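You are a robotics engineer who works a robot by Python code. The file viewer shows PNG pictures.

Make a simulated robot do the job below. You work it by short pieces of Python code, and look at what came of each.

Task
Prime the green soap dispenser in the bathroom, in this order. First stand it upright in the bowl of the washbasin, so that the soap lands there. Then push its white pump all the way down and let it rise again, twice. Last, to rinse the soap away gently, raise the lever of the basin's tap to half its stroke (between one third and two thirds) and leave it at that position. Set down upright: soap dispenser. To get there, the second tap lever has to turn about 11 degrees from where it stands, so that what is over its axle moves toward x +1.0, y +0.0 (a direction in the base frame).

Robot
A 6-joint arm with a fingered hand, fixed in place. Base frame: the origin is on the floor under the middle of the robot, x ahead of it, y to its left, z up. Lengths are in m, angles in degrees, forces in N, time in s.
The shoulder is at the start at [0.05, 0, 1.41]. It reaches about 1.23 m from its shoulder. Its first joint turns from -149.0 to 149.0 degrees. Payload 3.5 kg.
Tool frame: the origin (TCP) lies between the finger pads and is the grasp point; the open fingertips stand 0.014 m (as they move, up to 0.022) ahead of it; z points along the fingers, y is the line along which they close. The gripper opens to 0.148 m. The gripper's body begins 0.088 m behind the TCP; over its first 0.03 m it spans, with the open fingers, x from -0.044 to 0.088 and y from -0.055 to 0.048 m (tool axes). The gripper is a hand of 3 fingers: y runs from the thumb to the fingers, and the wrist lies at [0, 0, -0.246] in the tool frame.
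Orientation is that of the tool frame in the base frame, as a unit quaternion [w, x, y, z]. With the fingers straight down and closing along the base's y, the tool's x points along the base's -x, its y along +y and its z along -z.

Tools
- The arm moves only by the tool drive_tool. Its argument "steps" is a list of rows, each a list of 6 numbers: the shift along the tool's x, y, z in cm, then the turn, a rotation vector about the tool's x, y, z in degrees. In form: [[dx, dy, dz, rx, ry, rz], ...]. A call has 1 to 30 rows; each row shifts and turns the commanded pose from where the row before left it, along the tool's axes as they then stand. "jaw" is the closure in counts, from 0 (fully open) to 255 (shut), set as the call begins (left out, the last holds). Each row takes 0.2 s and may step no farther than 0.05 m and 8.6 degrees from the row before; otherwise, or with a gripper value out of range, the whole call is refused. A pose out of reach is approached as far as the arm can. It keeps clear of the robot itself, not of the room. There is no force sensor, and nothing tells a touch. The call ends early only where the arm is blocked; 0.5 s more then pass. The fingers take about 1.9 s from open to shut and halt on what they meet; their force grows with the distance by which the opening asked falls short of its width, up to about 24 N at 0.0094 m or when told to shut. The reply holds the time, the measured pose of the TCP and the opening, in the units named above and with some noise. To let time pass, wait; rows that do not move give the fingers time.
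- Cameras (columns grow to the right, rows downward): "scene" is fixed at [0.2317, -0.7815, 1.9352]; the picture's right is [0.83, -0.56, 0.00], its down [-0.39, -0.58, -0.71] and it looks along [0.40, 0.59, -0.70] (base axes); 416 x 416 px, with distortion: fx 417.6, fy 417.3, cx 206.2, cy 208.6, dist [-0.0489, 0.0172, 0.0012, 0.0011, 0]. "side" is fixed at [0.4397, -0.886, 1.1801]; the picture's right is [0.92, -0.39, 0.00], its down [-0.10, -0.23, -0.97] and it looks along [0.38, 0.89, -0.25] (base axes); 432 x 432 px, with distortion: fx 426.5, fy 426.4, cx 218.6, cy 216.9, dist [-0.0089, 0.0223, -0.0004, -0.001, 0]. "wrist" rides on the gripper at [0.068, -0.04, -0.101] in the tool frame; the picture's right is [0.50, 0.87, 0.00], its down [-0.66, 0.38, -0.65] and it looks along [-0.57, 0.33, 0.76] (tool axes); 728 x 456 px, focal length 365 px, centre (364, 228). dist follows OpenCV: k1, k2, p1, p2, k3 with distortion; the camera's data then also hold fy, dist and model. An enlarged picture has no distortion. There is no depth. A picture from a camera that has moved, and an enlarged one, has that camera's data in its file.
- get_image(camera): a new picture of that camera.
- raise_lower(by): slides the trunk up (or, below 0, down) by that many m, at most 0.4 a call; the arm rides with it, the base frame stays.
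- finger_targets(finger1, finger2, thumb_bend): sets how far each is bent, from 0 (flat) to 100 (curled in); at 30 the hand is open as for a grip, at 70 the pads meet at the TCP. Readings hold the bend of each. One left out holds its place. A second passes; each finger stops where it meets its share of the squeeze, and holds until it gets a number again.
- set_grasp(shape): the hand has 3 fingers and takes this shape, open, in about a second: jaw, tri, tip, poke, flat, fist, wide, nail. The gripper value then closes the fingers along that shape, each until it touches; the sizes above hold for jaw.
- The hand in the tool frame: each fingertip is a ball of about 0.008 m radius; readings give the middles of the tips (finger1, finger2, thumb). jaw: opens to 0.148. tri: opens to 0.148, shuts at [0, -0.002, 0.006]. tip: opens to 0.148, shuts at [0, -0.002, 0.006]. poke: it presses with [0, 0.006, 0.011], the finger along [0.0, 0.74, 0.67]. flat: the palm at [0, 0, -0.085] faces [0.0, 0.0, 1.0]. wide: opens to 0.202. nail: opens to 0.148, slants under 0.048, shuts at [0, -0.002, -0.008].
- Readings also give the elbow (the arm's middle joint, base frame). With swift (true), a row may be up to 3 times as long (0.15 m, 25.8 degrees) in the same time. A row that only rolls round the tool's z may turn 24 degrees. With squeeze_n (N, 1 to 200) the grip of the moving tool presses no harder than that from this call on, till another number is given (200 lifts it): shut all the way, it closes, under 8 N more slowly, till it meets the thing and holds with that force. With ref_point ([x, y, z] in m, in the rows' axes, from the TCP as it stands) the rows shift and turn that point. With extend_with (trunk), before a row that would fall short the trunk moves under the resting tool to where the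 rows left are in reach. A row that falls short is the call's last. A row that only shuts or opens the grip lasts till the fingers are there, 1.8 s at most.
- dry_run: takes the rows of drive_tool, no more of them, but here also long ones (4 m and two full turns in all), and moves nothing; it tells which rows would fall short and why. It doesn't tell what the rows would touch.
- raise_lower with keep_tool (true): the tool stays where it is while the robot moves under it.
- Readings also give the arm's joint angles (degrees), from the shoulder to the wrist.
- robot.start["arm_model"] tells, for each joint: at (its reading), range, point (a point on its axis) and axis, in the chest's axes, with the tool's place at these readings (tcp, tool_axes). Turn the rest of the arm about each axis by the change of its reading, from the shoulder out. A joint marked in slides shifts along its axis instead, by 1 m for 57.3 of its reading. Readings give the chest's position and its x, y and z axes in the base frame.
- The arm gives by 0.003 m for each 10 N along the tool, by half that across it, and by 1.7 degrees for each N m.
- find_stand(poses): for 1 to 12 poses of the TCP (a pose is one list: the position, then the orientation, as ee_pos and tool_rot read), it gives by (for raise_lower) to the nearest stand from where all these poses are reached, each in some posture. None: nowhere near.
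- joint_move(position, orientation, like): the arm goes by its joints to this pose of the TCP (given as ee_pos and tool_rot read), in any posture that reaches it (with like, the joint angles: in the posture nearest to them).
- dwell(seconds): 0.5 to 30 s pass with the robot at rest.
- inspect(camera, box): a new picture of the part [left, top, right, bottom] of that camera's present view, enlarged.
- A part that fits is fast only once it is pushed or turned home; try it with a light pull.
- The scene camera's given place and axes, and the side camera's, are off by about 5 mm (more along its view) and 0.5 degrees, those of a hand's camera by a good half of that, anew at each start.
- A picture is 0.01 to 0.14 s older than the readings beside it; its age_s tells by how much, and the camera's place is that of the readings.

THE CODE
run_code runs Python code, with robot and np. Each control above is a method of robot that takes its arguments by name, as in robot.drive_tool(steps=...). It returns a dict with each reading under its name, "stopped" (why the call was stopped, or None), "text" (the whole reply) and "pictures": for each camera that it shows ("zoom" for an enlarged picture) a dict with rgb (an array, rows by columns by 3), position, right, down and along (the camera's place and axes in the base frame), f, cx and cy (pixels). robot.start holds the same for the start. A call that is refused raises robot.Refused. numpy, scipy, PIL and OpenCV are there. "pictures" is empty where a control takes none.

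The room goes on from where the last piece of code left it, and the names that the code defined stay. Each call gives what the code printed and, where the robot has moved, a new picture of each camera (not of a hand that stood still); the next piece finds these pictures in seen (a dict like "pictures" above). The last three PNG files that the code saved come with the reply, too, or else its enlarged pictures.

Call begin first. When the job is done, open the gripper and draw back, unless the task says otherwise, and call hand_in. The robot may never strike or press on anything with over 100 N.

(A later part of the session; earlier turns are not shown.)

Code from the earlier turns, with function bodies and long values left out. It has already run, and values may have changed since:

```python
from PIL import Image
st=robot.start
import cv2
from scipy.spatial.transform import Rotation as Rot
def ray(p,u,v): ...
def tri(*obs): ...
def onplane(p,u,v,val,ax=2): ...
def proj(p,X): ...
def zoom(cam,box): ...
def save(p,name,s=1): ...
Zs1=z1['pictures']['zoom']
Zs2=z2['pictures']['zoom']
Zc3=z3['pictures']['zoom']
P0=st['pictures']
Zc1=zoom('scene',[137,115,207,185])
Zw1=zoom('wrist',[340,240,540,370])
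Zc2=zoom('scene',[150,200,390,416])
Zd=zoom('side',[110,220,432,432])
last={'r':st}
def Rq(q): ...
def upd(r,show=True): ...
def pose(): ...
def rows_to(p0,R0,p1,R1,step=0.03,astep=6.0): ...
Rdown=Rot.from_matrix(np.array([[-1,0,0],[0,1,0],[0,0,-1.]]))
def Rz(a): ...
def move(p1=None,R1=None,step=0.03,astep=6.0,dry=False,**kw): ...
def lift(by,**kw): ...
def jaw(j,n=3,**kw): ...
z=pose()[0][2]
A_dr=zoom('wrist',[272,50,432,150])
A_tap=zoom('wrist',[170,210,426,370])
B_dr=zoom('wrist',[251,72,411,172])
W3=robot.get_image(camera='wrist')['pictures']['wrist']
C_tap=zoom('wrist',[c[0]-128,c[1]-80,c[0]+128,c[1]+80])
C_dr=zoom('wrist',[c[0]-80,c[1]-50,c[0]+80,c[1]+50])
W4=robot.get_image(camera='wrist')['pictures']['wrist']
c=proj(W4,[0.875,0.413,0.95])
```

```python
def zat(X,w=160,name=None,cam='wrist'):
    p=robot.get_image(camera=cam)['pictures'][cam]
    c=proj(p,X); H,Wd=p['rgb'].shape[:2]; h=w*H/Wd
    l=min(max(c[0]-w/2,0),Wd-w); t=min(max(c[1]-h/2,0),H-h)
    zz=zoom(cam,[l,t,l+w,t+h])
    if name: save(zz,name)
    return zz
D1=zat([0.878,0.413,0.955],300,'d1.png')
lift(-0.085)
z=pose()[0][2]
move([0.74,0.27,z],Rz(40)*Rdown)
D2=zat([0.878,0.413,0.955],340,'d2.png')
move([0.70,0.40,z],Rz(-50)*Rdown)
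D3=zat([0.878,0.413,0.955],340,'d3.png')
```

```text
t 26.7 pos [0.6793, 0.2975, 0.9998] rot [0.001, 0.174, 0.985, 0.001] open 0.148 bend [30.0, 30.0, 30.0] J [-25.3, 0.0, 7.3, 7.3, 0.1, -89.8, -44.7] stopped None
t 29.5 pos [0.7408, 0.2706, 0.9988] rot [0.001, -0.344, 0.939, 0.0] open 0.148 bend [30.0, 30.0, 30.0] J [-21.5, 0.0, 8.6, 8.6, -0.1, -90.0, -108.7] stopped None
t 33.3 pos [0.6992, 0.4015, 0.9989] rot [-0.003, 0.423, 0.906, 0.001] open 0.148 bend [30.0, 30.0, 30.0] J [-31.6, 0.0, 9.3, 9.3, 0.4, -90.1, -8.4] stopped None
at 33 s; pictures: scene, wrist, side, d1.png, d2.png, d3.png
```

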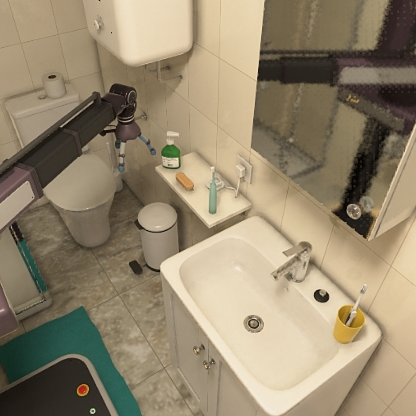

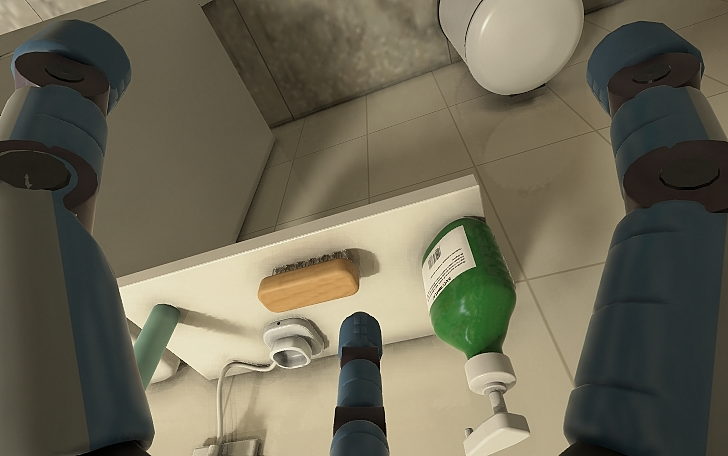

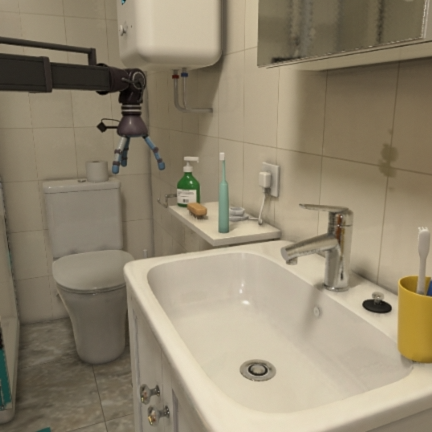

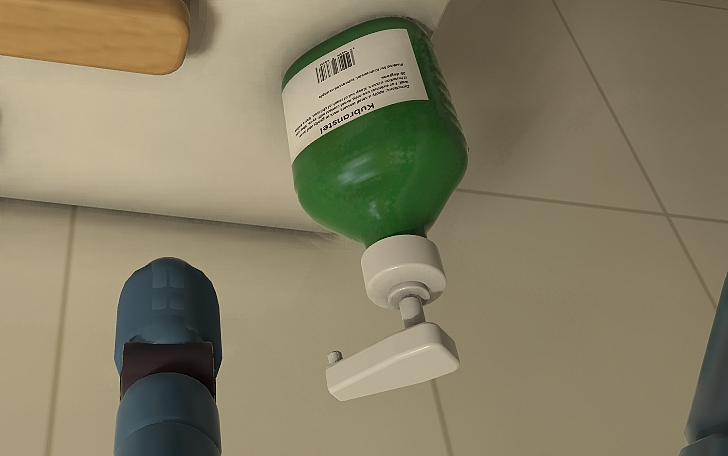

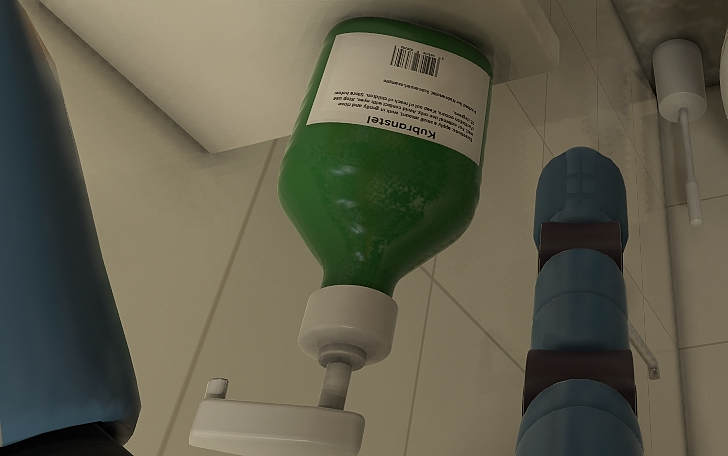

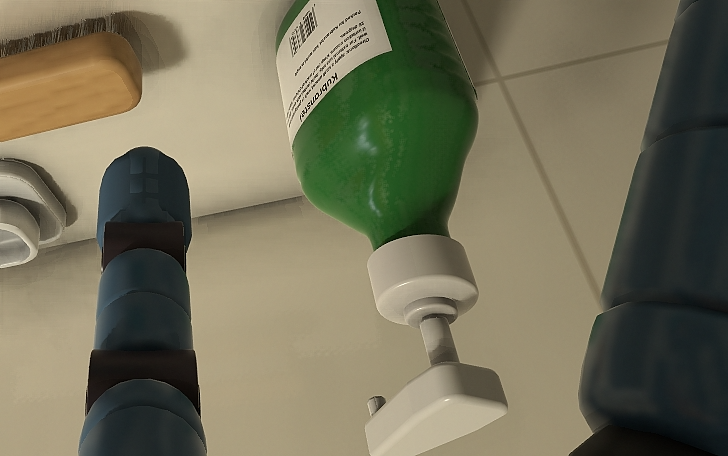

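```python
from scipy.optimize import least_squares
def camname(p):
    if np.allclose(p['position'],P0['side']['position'],atol=1e-3): return 'side'
    if np.allclose(p['position'],P0['scene']['position'],atol=1e-3): return 'scene'
    return 'wrist'
def corr(p,d):
    M=np.array([p['right'],p['down'],p['along']],float).T
    U,_,Vt=np.linalg.svd(M);M=U@Vt
    q=dict(p);q['position']=np.array(p['position'])+M@d[:3]
    M2=M@Rot.from_rotvec(d[3:6]).as_matrix()
    q['right'],q['down'],q['along']=M2.T
    return q
OBS={
'ltl':[(Zs1,92,262),(Zc1,149,244),(Zw1,397,148),(D1,428,99),(D2,479,165),(D3,392,50)],
'ltr':[(Zs1,196,269),(Zc1,246,253),(Zw1,236,181),(D1,292,164),(D2,306,124),(D3,291,146)],
'lbl':[(Zs1,93,338),(Zc1,153,297),(Zw1,378,68),(D1,406,29),(D2,491,77)],
'lbr':[(Zc1,248,306),(Zw1,226,98),(D1,282,92),(D2,336,35)],
'noz':[(Zs1,204,121),(Zc1,246,132),(Zw1,261,385),(D1,334,355),(D2,218,382),(D3,376,401)],
'shb':[(Zc1,343,218),(Zw1,201,256),(D2,211,153)],
'tile':[(Zw1,516,308),(D1,667,215),(D3,499,79),(D2,435,279)],
'drain':[(A_dr,365,228),(B_dr,366,226),(C_dr,383,191),(Zd,198,345),(Zc2,178,246)],
'plug':[(A_tap,99,79),(C_tap,312,206),(Zs2,358,378),(Zc3,312,332)],
'lt-':[(A_tap,336,329),(C_tap,334,326),(Zc3,143,166),(Zs2,119,86)],
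'lt+':[(A_tap,396,347),(C_tap,378,299),(Zc3,125,148),(Zs2,97,80)],
'lb-':[(A_tap,237,434),(C_tap,536,378),(Zc3,252,116),(Zs2,260,94)],
'lb+':[(A_tap,285,446),(C_tap,577,355),(Zc3,234,98)],
'spout':[(A_tap,438,68),(C_tap,250,70),(Zs2,47,245),(Zc3,80,264)],
}
KNOWN={}
def BA(OBS,KNOWN={},verbose=True):
    names=list(OBS)
    pics={}
    for n in names:
        for p,u,v in OBS[n]:
            if camname(p)=='wrist': pics.setdefault(tuple(np.round(p['position'],3)),len(pics))
    X0=np.array([tri(*OBS[n])[0] if n not in KNOWN else KNOWN[n][0] for n in names])
    ci={'wrist':0,'side':1,'scene':2}
    sig=np.array([[.002,.002,.003]+[np.radians(.3)]*3]+[[.004,.004,.008]+[np.radians(.45)]*3]*2)
    sp=np.array([.0004]*3+[np.radians(.08)]*3)
    def res(x):
        C=x[:18].reshape(3,6);Pp=x[18:18+6*len(pics)].reshape(-1,6);X=x[18+6*len(pics):].reshape(-1,3)
        r=[(C/sig).ravel(),(Pp/sp).ravel()]
        for n,Xi in zip(names,X):
            if n in KNOWN: r.append((Xi-KNOWN[n][0])/KNOWN[n][1])
            for p,u,v in OBS[n]:
                c=camname(p);d=C[ci[c]].copy()
                if c=='wrist': d+=Pp[pics[tuple(np.round(p['position'],3))]]
                r.append((proj(corr(p,d),Xi)-[u,v])/1.5)
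        return np.concatenate(r)
    x0=np.concatenate([np.zeros(18+6*len(pics)),X0.ravel()])
    s=least_squares(res,x0,x_scale=1e-3,loss='soft_l1')
    C=s.x[:18].reshape(3,6);X=s.x[18+6*len(pics):].reshape(-1,3)
    cov=np.linalg.inv(s.jac.T@s.jac);sd=np.sqrt(np.diag(cov))[18+6*len(pics):].reshape(-1,3)
    CAL={k:C[i] for k,i in ci.items()}
    if verbose:
        for k in CAL: print(k,(CAL[k][:3]*1000).round(1),np.degrees(CAL[k][3:]).round(2))
        for n,Xi,sdi in zip(names,X,sd):
            print(n,Xi.round(4),(sdi*1000).round(1),[round(float(np.linalg.norm(proj(corr(p,CAL[camname(p)]),Xi)-[u,v])),1) for p,u,v in OBS[n]])
    return CAL,dict(zip(names,X))
CAL,PT=BA(OBS)
def cal(p): return corr(p,CAL[camname(p)])
def ctri(*obs): return tri(*[(cal(p),u,v) for p,u,v in obs])
print('tip pred',proj(P0['wrist'],np.array(st['ee_pos'])+[0,0,-0.006]),proj(cal(P0['wrist']),np.array(st['ee_pos'])+[0,0,-0.006]))
```

```text
wrist [2.6 2.1 5.7] [-0.27  0.14 -0.02]
side [-3.9  2.2 -7.3] [-0.12  0.04  0.28]
scene [ 3.3 -0.3 -8.5] [ 0.3   0.04 -0.26]
ltl [0.8457 0.4392 0.9116] [1.2 1.1 4. ] [0.6, 1.4, 1.5, 2.1, 0.6, 1.3]
ltr [0.8962 0.3925 0.9115] [1.2 1.2 4. ] [0.9, 0.1, 2.9, 2.6, 2.1, 12.6]
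lbl [0.8452 0.4389 0.8649] [1.4 1.5 4.1] [1.0, 0.7, 2.3, 1.3, 1.0]
lbr [0.8955 0.3918 0.8651] [1.9 1.7 4.4] [1.2, 1.3, 3.1, 1.9]
noz [0.908  0.4042 0.9992] [1.3 1.2 3.8] [0.7, 0.6, 1.5, 2.7, 2.4, 0.6]
shb [1.0159 0.4574 0.8521] [3.2 3.2 4.9] [0.3, 2.1, 1.0]
tile [0.9253 0.5531 0.8949] [3.6 4.3 4.5] [50.3, 92.0, 206.1, 7.1]
drain [ 0.7705 -0.2803  0.7008] [1. 1. 5.] [1.7, 5.5, 2.8, 1.2, 1.3]
plug [ 0.943  -0.38    0.8652] [1.8 1.5 4.3] [0.7, 2.3, 1.6, 0.7]
lt- [ 0.8495 -0.2889  1.0096] [1.1 1.1 3.7] [1.3, 3.7, 1.8, 3.0]
lt+ [ 0.8498 -0.2701  1.0093] [1.1 1.1 3.7] [0.3, 2.1, 0.3, 0.8]
lb- [ 0.9452 -0.2886  0.9965] [1.6 1.3 3.8] [2.0, 2.3, 0.4, 1.9]
lb+ [ 0.9463 -0.2709  0.9958] [1.7 1.3 3.8] [1.2, 3.0, 0.5]
spout [ 0.8172 -0.2799  0.9238] [1.1 1.  3.9] [0.9, 0.2, 0.8, 0.9]
tip pred [365.79258587 198.58233351] [357.73098476 189.47310329]
at 33 s; pictures: none, as the robot has not moved
```

```python
del OBS['tile']; OBS['ltr']=OBS['ltr'][:-1]
CAL,PT=BA(OBS)
def tips(r=None):
    r=r or last['r']; return np.array(r['ee_pos'])+Rq(r['tool_rot']).apply(np.array(r['fingertips']))
r=upd(robot.dwell(seconds=0.5))
T1=tips();print(T1)
Hs=zoom('side',[100,112,172,184]);Hc=zoom('scene',[100,112,172,184])
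Hw=robot.get_image(camera='wrist')['pictures']['wrist']
def mark(p,pts,name,rad=0.008,s=2,calib=True):
    im=cv2.resize(np.ascontiguousarray(p['rgb']),None,fx=s,fy=s,interpolation=cv2.INTER_CUBIC)
    q=cal(p) if calib else p
    for X in pts:
        uv=proj(q,X);dist=(np.array(X)-q['position'])@q['along']
        c=(int(round((uv[0]+.5)*s-.5)),int(round((uv[1]+.5)*s-.5)))
        cv2.circle(im,c,1,(255,0,0),-1)
        if rad: cv2.circle(im,c,int(abs(rad/dist*q['f']*s)),(255,0,0),1)
    Image.fromarray(im).save(name)
mark(Hs,T1,'hs.png');mark(Hc,T1,'hc.png');mark(Hw,T1,'hw.png',s=1.5)
```

```text
wrist [2.1 2.6 5.7] [-0.3   0.18 -0.04]
side [-3.6  1.9 -6.3] [-0.09  0.03  0.26]
scene [ 3.5  0.3 -8.3] [ 0.35  0.04 -0.26]
ltl [0.8456 0.4387 0.9128] [1.1 1.  4.1] [0.6, 1.4, 1.6, 2.2, 0.7, 0.6]
ltr [0.8967 0.3928 0.9124] [1.3 1.3 4.2] [0.6, 0.6, 2.1, 2.7, 1.2]
lbl [0.8455 0.439  0.8658] [1.3 1.4 4.3] [0.9, 0.7, 2.0, 1.4, 0.7]
lbr [0.8959 0.3921 0.8658] [1.8 1.6 4.5] [1.2, 1.2, 2.8, 1.5]
noz [0.9079 0.4039 1.    ] [1.2 1.1 4. ] [0.5, 0.6, 1.8, 2.6, 2.2, 1.3]
shb [1.0166 0.4581 0.8525] [3.2 3.1 5. ] [0.4, 1.9, 0.7]
drain [ 0.7706 -0.2804  0.7023] [1.  0.9 5.1] [1.6, 5.3, 3.5, 1.2, 1.3]
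plug [ 0.9429 -0.3799  0.8663] [1.8 1.4 4.4] [0.5, 2.6, 1.6, 0.8]
lt- [ 0.8494 -0.289   1.0103] [1.2 1.1 3.8] [1.6, 4.3, 1.9, 3.0]
lt+ [ 0.8497 -0.2703  1.0101] [1.1 1.1 3.8] [0.7, 2.7, 0.2, 0.7]
lb- [ 0.945  -0.2886  0.9973] [1.6 1.3 4. ] [2.1, 2.7, 0.3, 2.0]
lb+ [ 0.9461 -0.271   0.9966] [1.7 1.2 4. ] [1.3, 3.4, 0.6]
spout [ 0.8171 -0.28    0.9247] [1.1 1.  4. ] [0.7, 0.7, 0.8, 0.8]
t 33.8 pos [0.6994, 0.4013, 0.9989] rot [-0.004, 0.422, 0.906, 0.001] open 0.148 bend [30.0, 30.0, 30.0] J [-31.5, 0.0, 9.3, 9.3, 0.4, -90.1, -8.5] stopped None
[[0.68539427 0.48182175 0.99290778]
 [0.77640738 0.37385885 0.99316361]
 [0.63617032 0.34860375 0.99323148]]
at 34 s; pictures: scene, wrist, side, hs.png, hc.png, hw.png
```

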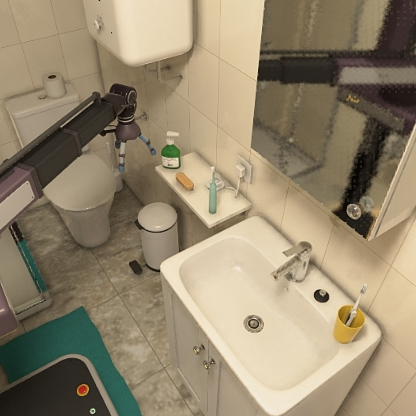

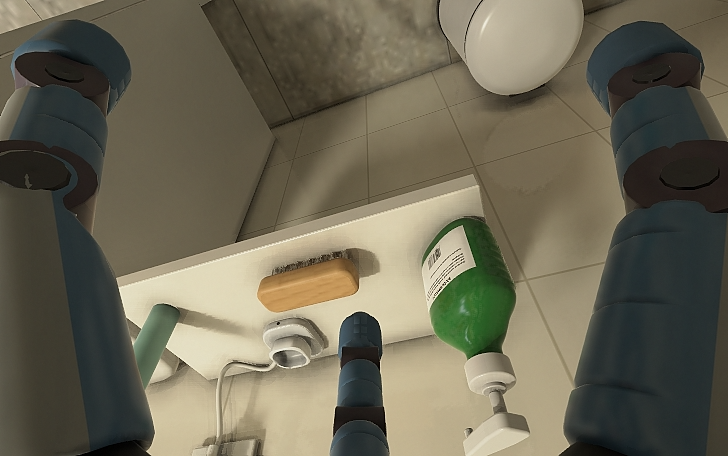

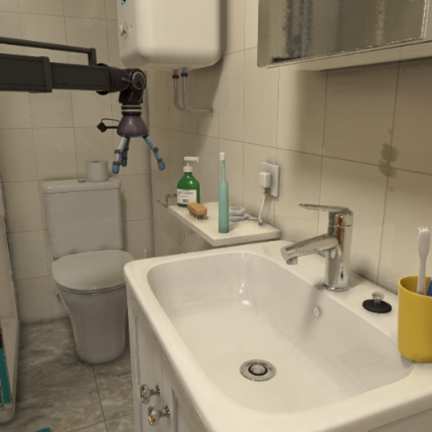

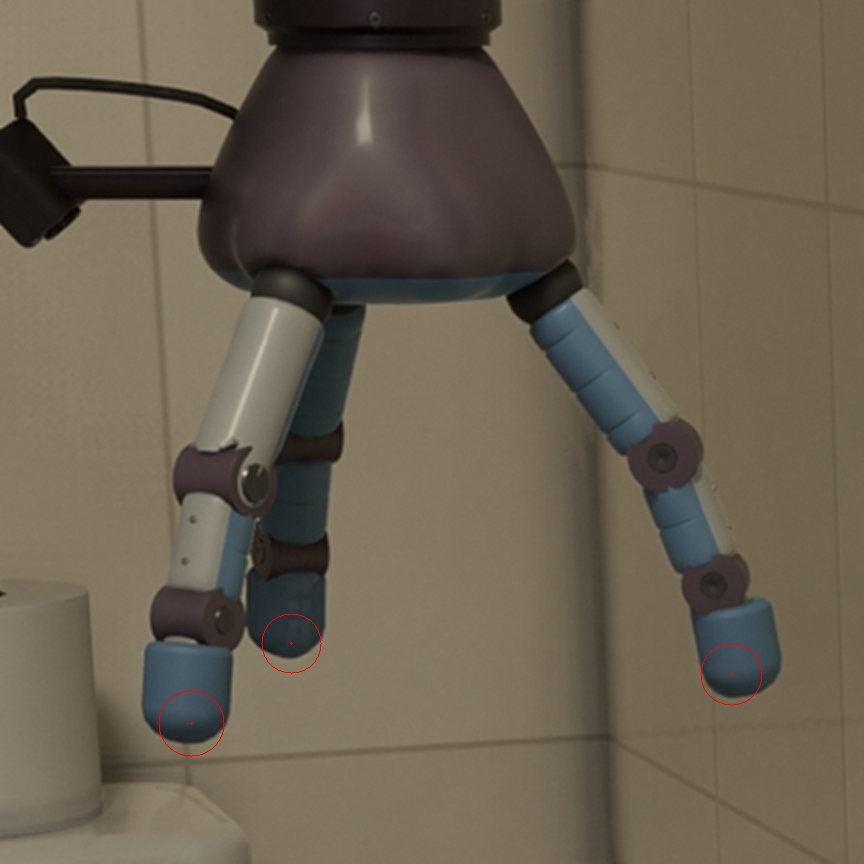

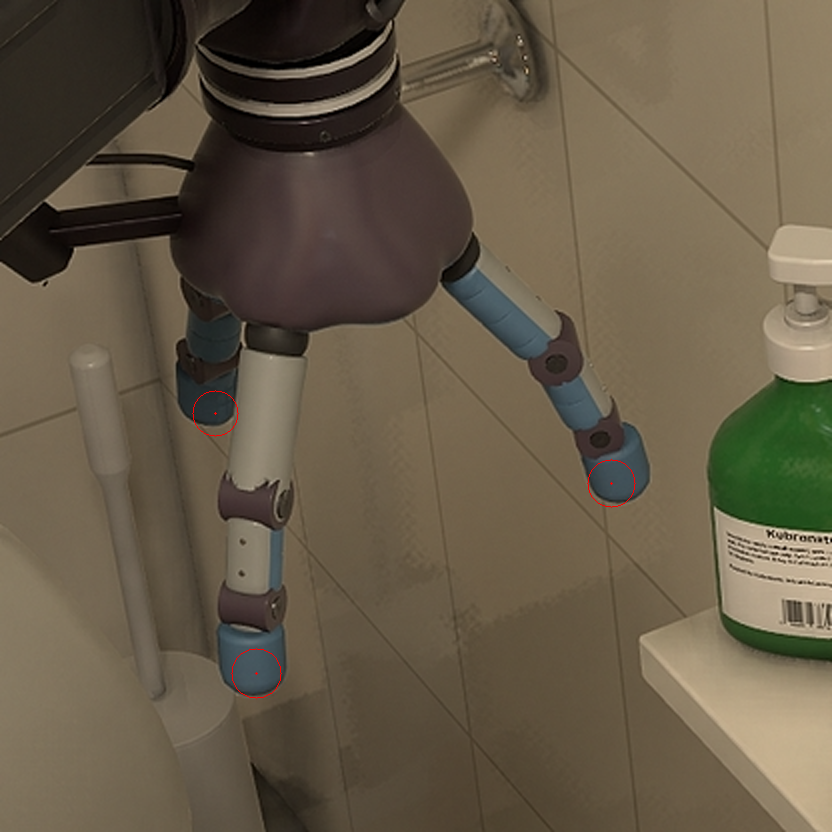

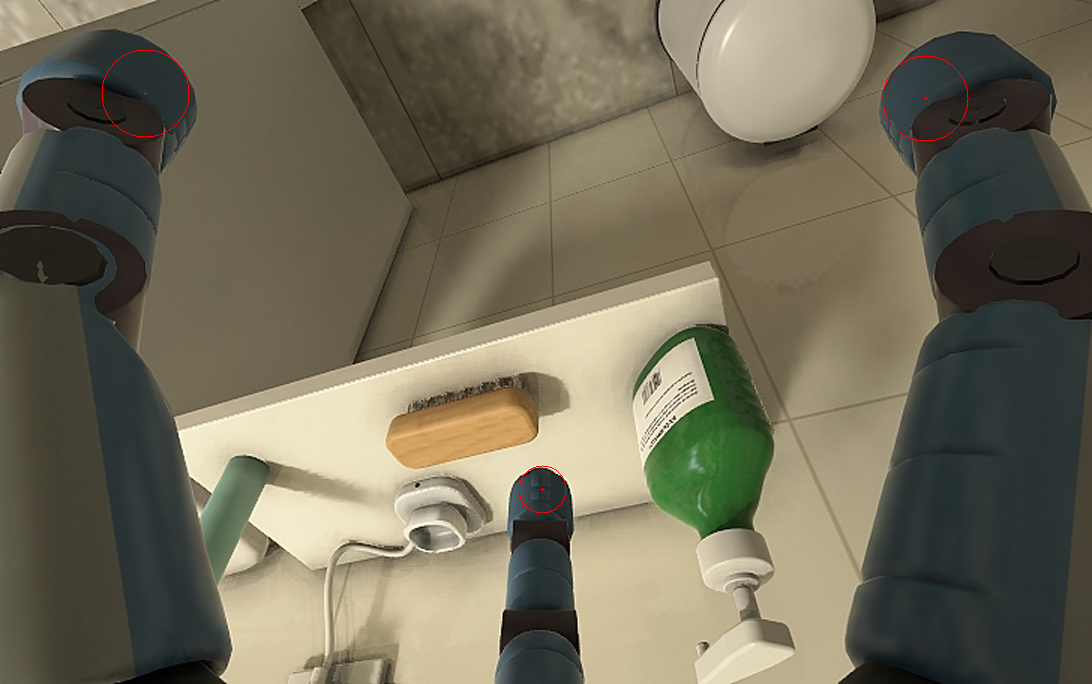

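```python
print('stem bottom',ctri((Zs1,151,137),(Zc1,196,141),(Zw1,348,345),(D1,410,299),(D2,339,364),(D3,433,317)))
print('collar top',ctri((Zs1,151.5,145),(Zc1,196.5,148),(Zw1,346,330),(D1,406,284),(D2,344,340),(D3,427,296)))
def circ(c,r,n=36): return [np.array(c)+r*np.array([np.cos(a),np.sin(a),0]) for a in np.linspace(0,2*np.pi,n,endpoint=False)]
ax=ctri((Zs1,151,137),(Zc1,196,141),(Zw1,348,345),(D1,410,299),(D2,339,364),(D3,433,317))[0][:2]
for n,uv in dict(headtop=(150,92),headbot=(150,109),stembot=(151,137),coltop=(151,145),colbot=(151,168),shoulder=(151,245),bottom=(151,355)).items():
    print(n,onplane(cal(Zs1),*uv,ax[1],1))
q=cal(Zs1);dist=(np.array([*ax,0.97])-q['position'])@q['along'];print('collar dia',51*dist/q['f'],'body',124*dist/q['f'])
pts=circ([*ax,0.9845],0.0158)+circ([*ax,0.9695],0.0158)+[[*ax,1.018],[*ax,0.853]]
mark(D1,pts,'m1.png',rad=0,s=1.5);mark(D2,pts,'m2.png',rad=0,s=1.5);mark(Zs1,pts,'m3.png',rad=0,s=2)
```

```text
stem bottom (array([0.8825, 0.4282, 0.9886]), [0.0003, 0.0004, 0.0007, 0.0013, 0.0009, 0.0009])
collar top (array([0.8822, 0.428 , 0.9824]), [0.0015, 0.001, 0.0005, 0.0015, 0.0009, 0.0011])
headtop [0.8822 0.4282 1.0159]
headbot [0.882  0.4282 1.0057]
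stembot [0.8822 0.4282 0.9888]
coltop [0.8821 0.4282 0.9839]
colbot [0.8817 0.4282 0.9699]
shoulder [0.8806 0.4282 0.9226]
bottom [0.879  0.4282 0.8536]
collar dia 0.030970086207041517 body 0.07529981744457154
at 34 s; pictures: m1.png, m2.png, m3.png
```

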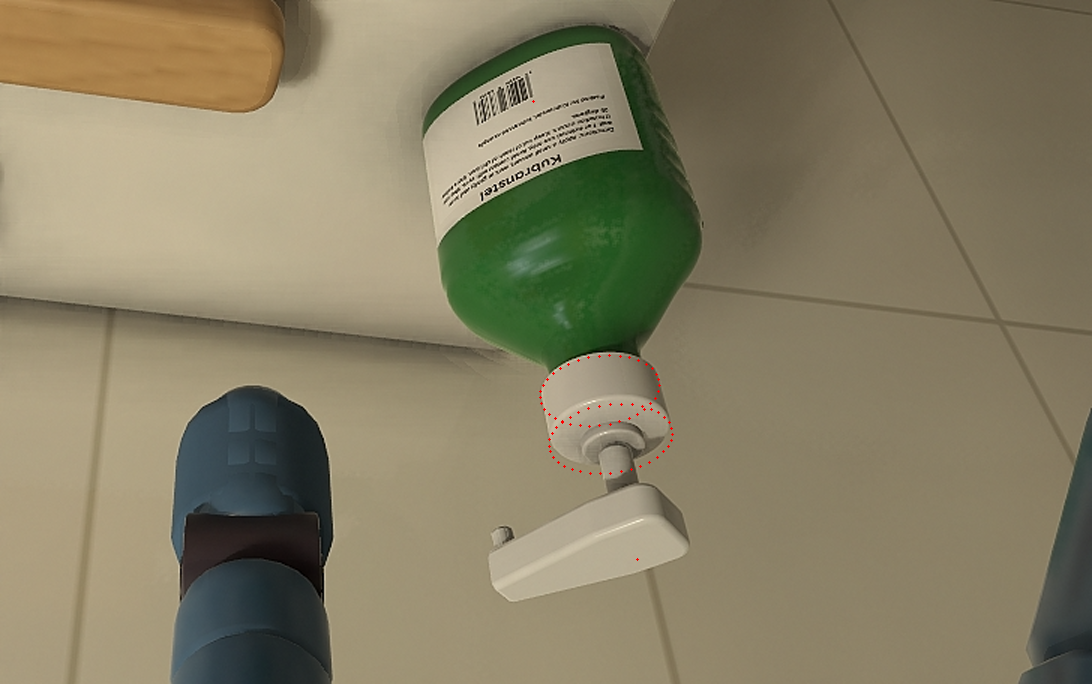

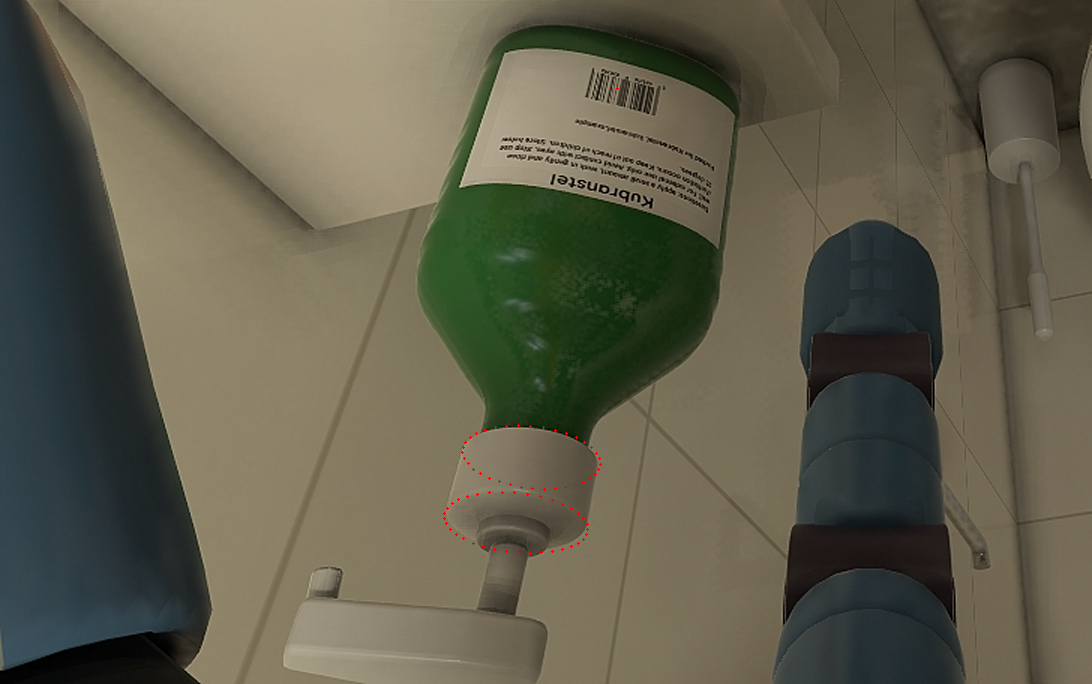

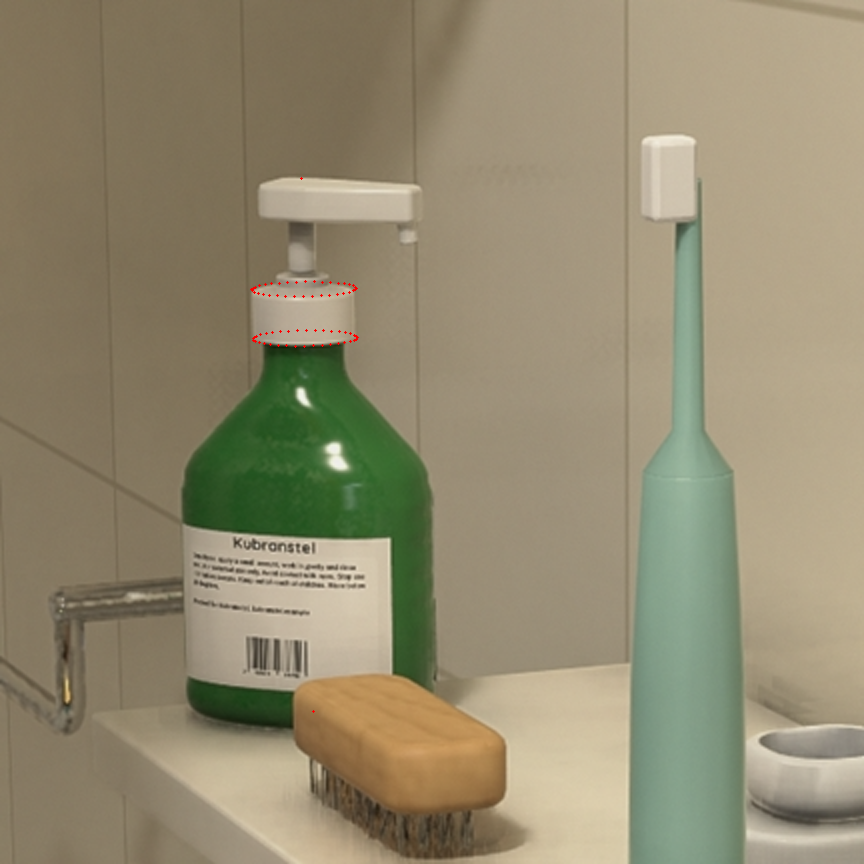

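```python
AX=np.array([0.8824,0.4282]); Rg=Rz(-10)*Rdown
move([0.70,0.31,pose()[0][2]],Rg)
lift(0.980-pose()[0][2])
z=pose()[0][2]
u=np.array([np.cos(np.radians(80)),np.sin(np.radians(80))])
move([*(AX-0.12*u),z],Rg,step=0.02)
zz=zoom('side',[110,40,260,190])
zz=zoom('scene',[90,30,240,180])
```

```text
t 35.5 pos [0.6989, 0.3218, 0.9994] rot [0.002, 0.136, 0.991, 0.0] open 0.148 bend [30.0, 30.0, 30.0] J [-26.5, 0.0, 8.1, 8.1, -0.1, -89.8, -47.9] stopped None
t 36.3 pos [0.6978, 0.3239, 0.9786] rot [0.002, 0.137, 0.991, 0.001] open 0.148 bend [30.0, 30.0, 30.0] J [-26.5, 0.0, 8.1, 8.1, -0.1, -89.8, -47.7] stopped None
t 38.6 pos [0.8621, 0.3091, 0.9791] rot [-0.002, 0.087, 0.996, 0.0] open 0.148 bend [30.0, 30.0, 30.0] J [-20.8, 0.0, 12.3, 12.3, 0.1, -90.2, -59.3] stopped None
at 39 s; pictures: scene, wrist, side, 061_zoom.png, 062_zoom.png
```

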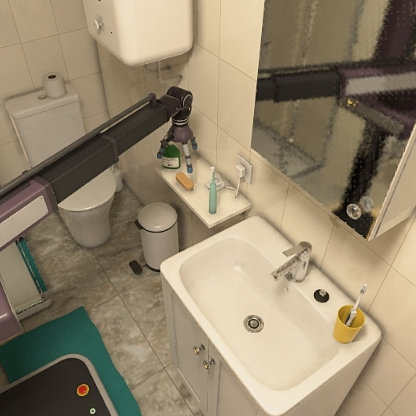

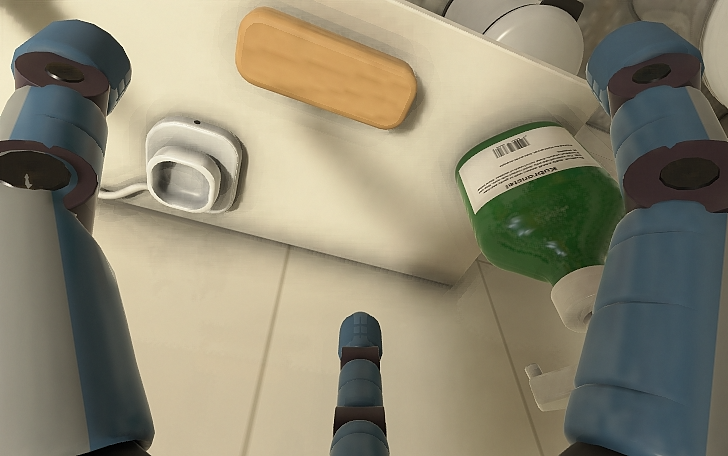

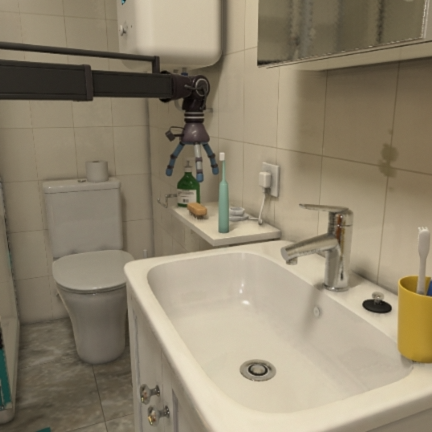

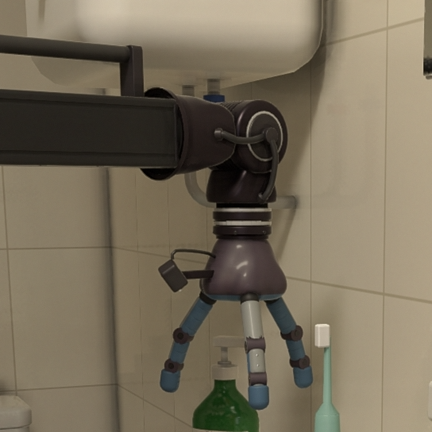

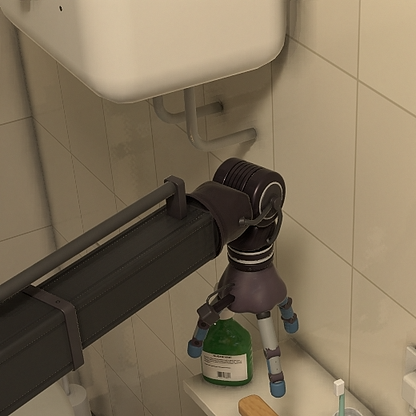

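```python
move([*(AX-0.05*u),z],Rg,step=0.012)
move([*AX,z],Rg,step=0.010)
upd(robot.dwell(seconds=0.5))
G1=robot.get_image(camera='wrist')['pictures']['wrist']
mark(G1,pts+list(tips()),'g1.png',rad=0,s=1.5)
Gs=zoom('side',[150,125,230,205]);mark(Gs,pts+list(tips()),'g2.png',rad=0,s=2)
Gc=zoom('scene',[130,50,220,170]);save(Gc,'g3.png',1.5)
```

```text
t 40.2 pos [0.8732, 0.3775, 0.9805] rot [0.002, 0.086, 0.996, -0.003] open 0.148 bend [30.0, 30.0, 30.0] J [-24.8, 0.0, 13.4, 13.4, -0.5, -90.0, -55.3] stopped None
t 41.7 pos [0.8828, 0.4219, 0.9795] rot [-0.002, 0.086, 0.996, -0.002] open 0.148 bend [30.0, 30.0, 30.0] J [-26.9, 0.0, 14.2, 14.2, 0.0, -90.3, -53.2] stopped None
t 42.2 pos [0.8827, 0.4218, 0.9795] rot [-0.002, 0.086, 0.996, -0.002] open 0.148 bend [30.0, 30.0, 30.0] J [-26.9, 0.0, 14.2, 14.2, 0.0, -90.2, -53.2] stopped None
at 42 s; pictures: scene, wrist, side, g1.png, g2.png, g3.png
```

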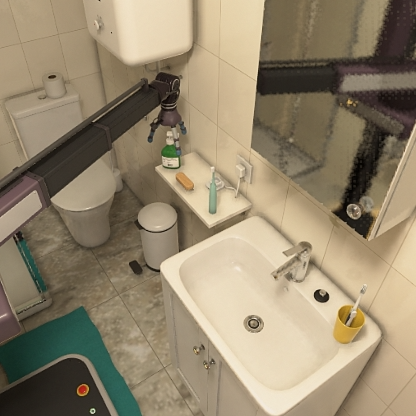

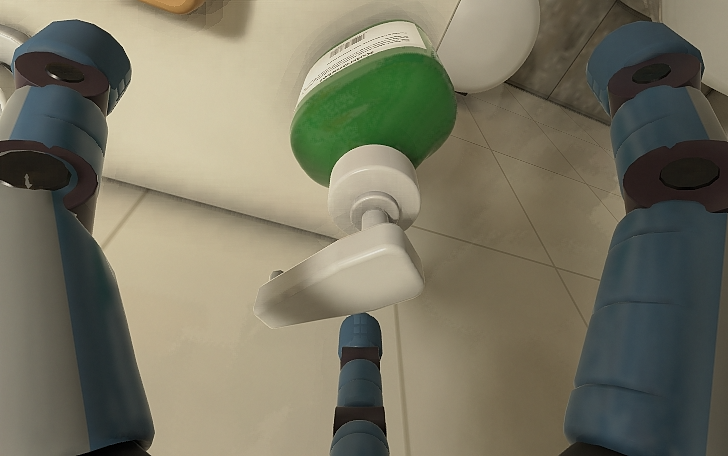

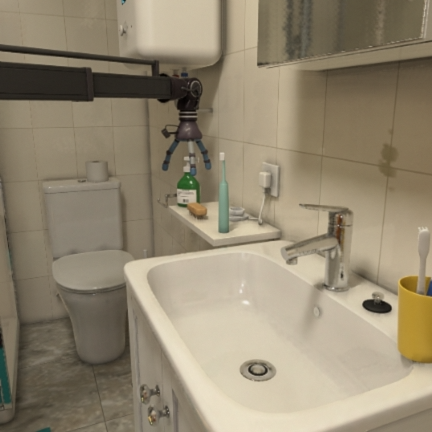

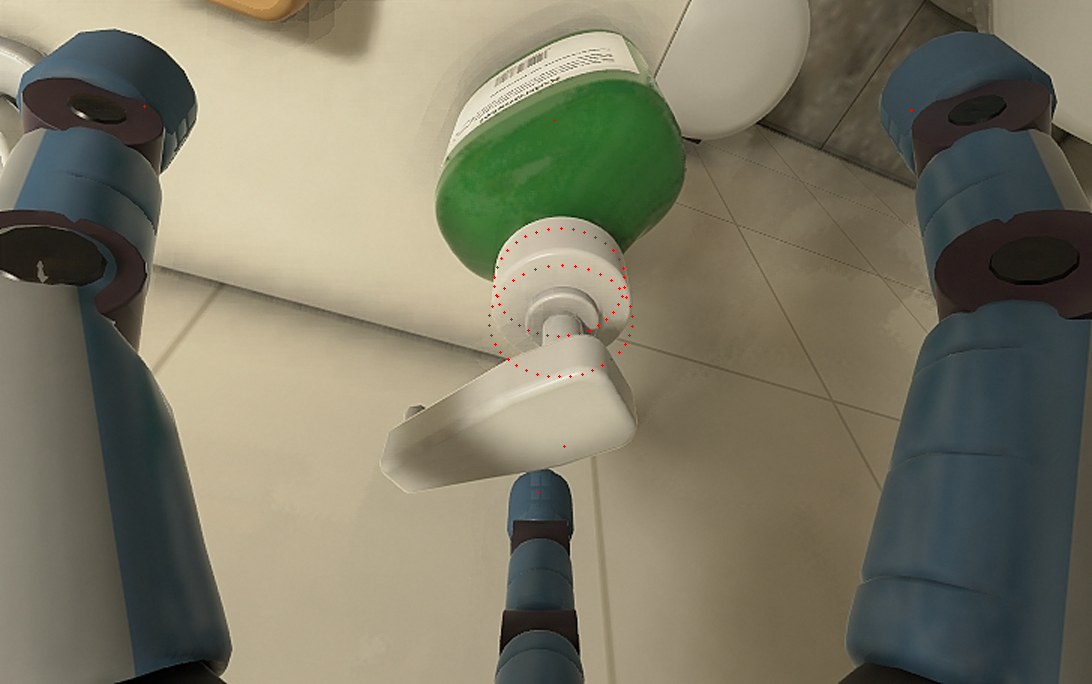

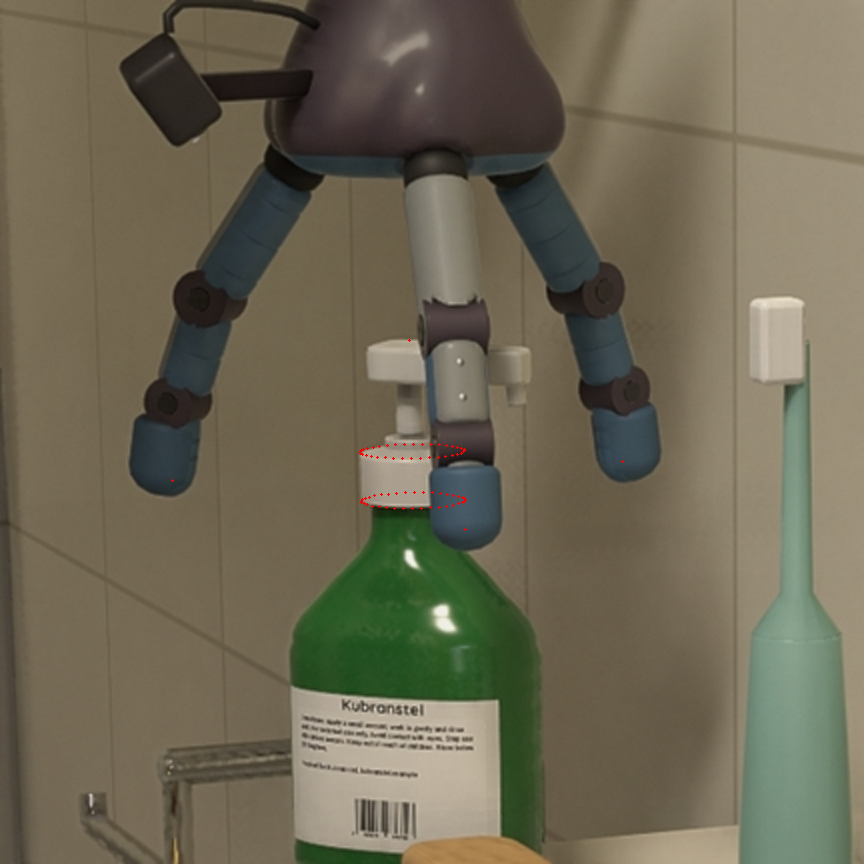

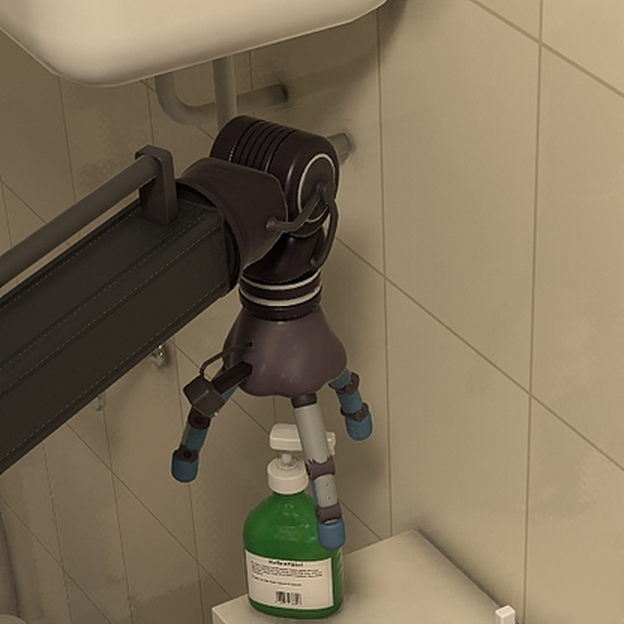

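```python
print(last['r']['text'])
OBS['coltop']=[(Zs1,151.5,145),(Zc1,196.5,148),(Zw1,346,329),(D1,406,283),(D2,346,342),(D3,427,295),(G1,374,200)]
OBS['noz']=OBS['noz']+[(G1,277,273)]
CAL,PT=BA(OBS)
ax=PT['coltop'][:2];zt=PT['coltop'][2]
pts=circ([*ax,zt],0.0155)+circ([*ax,zt-0.0145],0.0155)+[[*ax,zt+0.033],[*ax,zt-0.131]]
mark(G1,pts+list(tips()),'g1.png',rad=0,s=1.5)
```

```text
clock: 42.2
ee_pos: [0.8827, 0.4218, 0.9795]
tool_rot: [-0.002, 0.086, 0.996, -0.002]
opening: 0.148
shape: jaw
bend: [30.0, 30.0, 30.0]
fingertips: [[0.0706, 0.0411, 0.0065], [-0.0706, 0.0413, 0.0051], [0.0003, -0.0823, 0.0058]]
joint angles: [-26.9, 0.0, 14.2, 14.2, 0.0, -90.2, -53.2]
elbow: [0.7946, 0.375, 1.2234]
trunk travel left (down, up): [-0.74, 0.23]
chest position: [-0.0007, 0.0008, 1.2248]
chest axes: [[1.0, 0.0, 0.0], [0.0, 1.0, -0.0001], [0.0, 0.0001, 1.0]]
wrist [1.6 4.5 7.2] [-0.03  0.29 -0.13]
side [-3.2  1.4 -4.2] [-0.12 -0.03  0.2 ]
scene [ 4.2  1.  -5.3] [ 0.36 -0.02 -0.33]
ltl [0.8446 0.4383 0.9127] [1.  1.  4.5] [0.4, 1.6, 1.4, 1.0, 1.7, 3.0]
ltr [0.8956 0.3929 0.9121] [1.2 1.2 4.6] [0.3, 1.1, 1.2, 1.4, 2.5]
lbl [0.8446 0.4389 0.8654] [1.2 1.4 4.7] [1.3, 0.6, 1.3, 0.4, 1.9]
lbr [0.8948 0.3922 0.8655] [1.8 1.5 4.9] [0.9, 0.8, 1.8, 2.9]
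noz [0.9063 0.4036 0.9997] [1.  1.  4.4] [0.4, 0.4, 1.9, 1.1, 3.3, 0.4, 2.5]
shb [1.0153 0.4587 0.8513] [3.1 2.8 5.3] [0.1, 1.1, 1.8]
drain [ 0.7706 -0.28    0.7023] [1.  1.  5.3] [2.4, 5.6, 3.1, 1.4, 1.6]
plug [ 0.9424 -0.3787  0.8663] [1.7 1.3 4.7] [0.8, 3.0, 2.3, 0.8]
lt- [ 0.8488 -0.2884  1.0105] [1.1 1.1 4.2] [1.6, 4.4, 2.0, 2.7]
lt+ [ 0.849  -0.2698  1.0104] [1.  1.  4.3] [0.7, 2.6, 0.3, 0.9]
lb- [ 0.9438 -0.2879  0.9972] [1.5 1.2 4.3] [1.8, 2.9, 0.3, 1.4]
lb+ [ 0.9448 -0.2703  0.9966] [1.5 1.1 4.3] [1.0, 3.4, 1.1]
spout [ 0.8168 -0.2795  0.9252] [1.  1.  4.4] [1.0, 0.5, 1.2, 1.1]
coltop [0.8805 0.4274 0.9817] [0.9 0.9 4.4] [2.9, 2.1, 1.5, 1.7, 2.6, 0.5, 2.2]
at 42 s; pictures: g1.png
```

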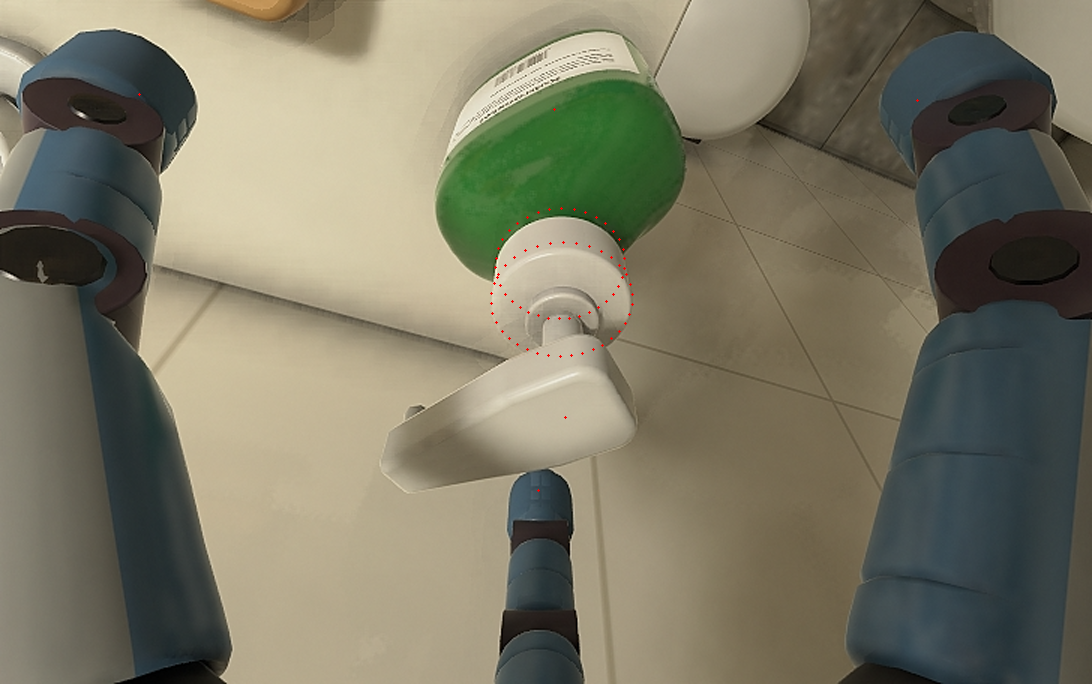

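```python
AX=np.array([0.8812,0.4276])
move([*AX,0.9795],Rg,step=0.003)
upd(robot.dwell(seconds=0.5))
jaw(165,n=6)
Gs=zoom('side',[155,135,227,207]);save(Gs,'g2.png',1.5)
Gc=zoom('scene',[140,105,210,175]);save(Gc,'g3.png',1.5)
```

```text
t 42.9 pos [0.8804, 0.4275, 0.9781] rot [0.0, 0.087, 0.996, 0.002] open 0.148 bend [30.0, 30.0, 30.0] J [-27.2, 0.0, 14.1, 14.1, 0.2, -89.8, -52.9] stopped None
t 43.4 pos [0.8804, 0.4273, 0.9782] rot [0.0, 0.087, 0.996, 0.002] open 0.148 bend [30.0, 30.0, 30.0] J [-27.2, 0.0, 14.1, 14.1, 0.2, -89.8, -52.9] stopped None
t 46.6 pos [0.8804, 0.4272, 0.9782] rot [0.0, 0.087, 0.996, 0.002] open 0.0507 bend [56.0, 56.0, 56.0] J [-27.2, 0.0, 14.1, 14.1, 0.2, -89.8, -52.9] stopped None
  tips [[0.03, 0.0176, 0.0052], [-0.03, 0.0173, 0.0053], [-0.0007, -0.0344, 0.0062]]
at 47 s; pictures: scene, wrist, side, g2.png, g3.png
```

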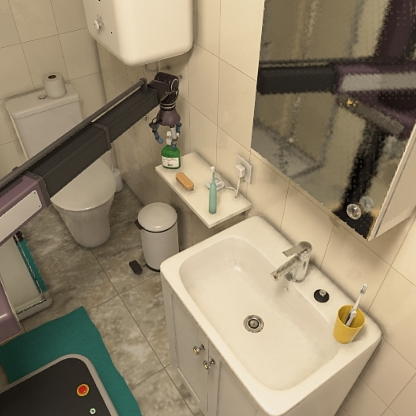

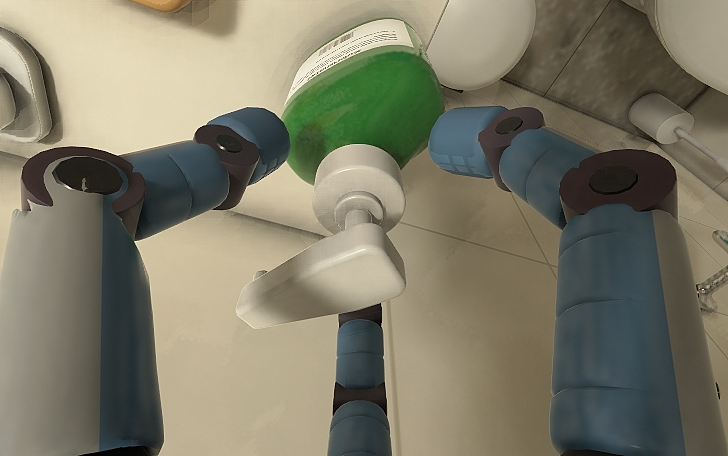

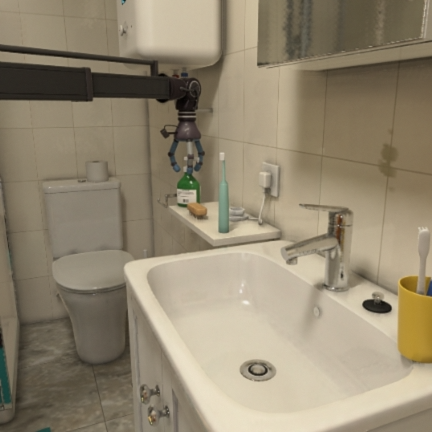

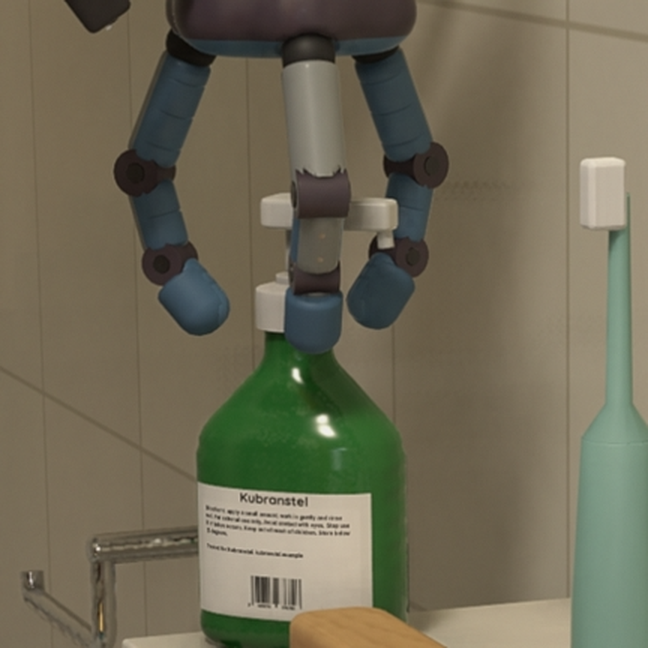

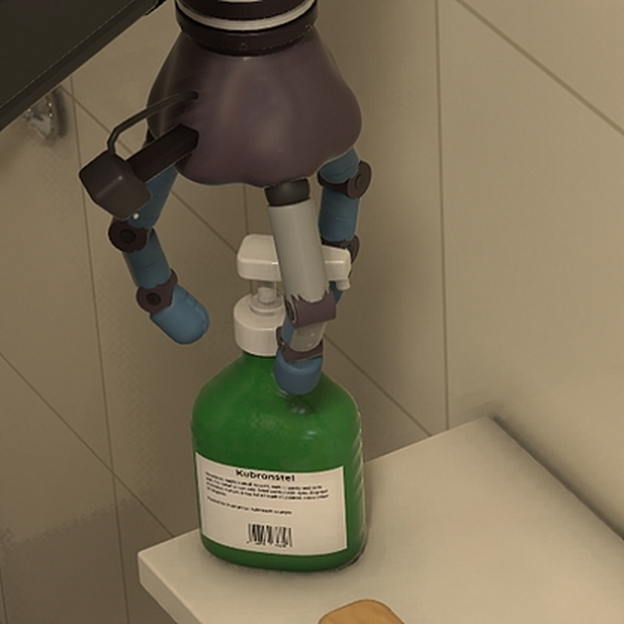

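```python
jaw(255,n=8,squeeze_n=6)
jaw(255,n=5,squeeze_n=20)
Gs=zoom('side',[155,135,227,207]);save(Gs,'g2.png',1.5)
Gc=zoom('scene',[140,105,210,175]);save(Gc,'g3.png',1.5)
```

```text
t 49.4 pos [0.8805, 0.4272, 0.9781] rot [0.0, 0.087, 0.996, 0.002] open 0.0246 bend [63.0, 62.0, 64.0] J [-27.2, 0.0, 14.1, 14.1, 0.2, -89.8, -52.9] stopped None
  tips [[0.018, 0.0113, 0.0056], [-0.0194, 0.0106, 0.0063], [-0.0002, -0.0195, 0.0057]]
t 50.5 pos [0.8806, 0.4274, 0.978] rot [0.0, 0.087, 0.996, 0.002] open 0.0246 bend [64.0, 63.0, 64.0] J [-27.2, 0.0, 14.1, 14.1, 0.2, -89.8, -52.9] stopped None
  tips [[0.0171, 0.0096, 0.0043], [-0.0194, 0.0106, 0.0063], [-0.0002, -0.0195, 0.0057]]
at 51 s; pictures: scene, wrist, side, g2.png, g3.png
```

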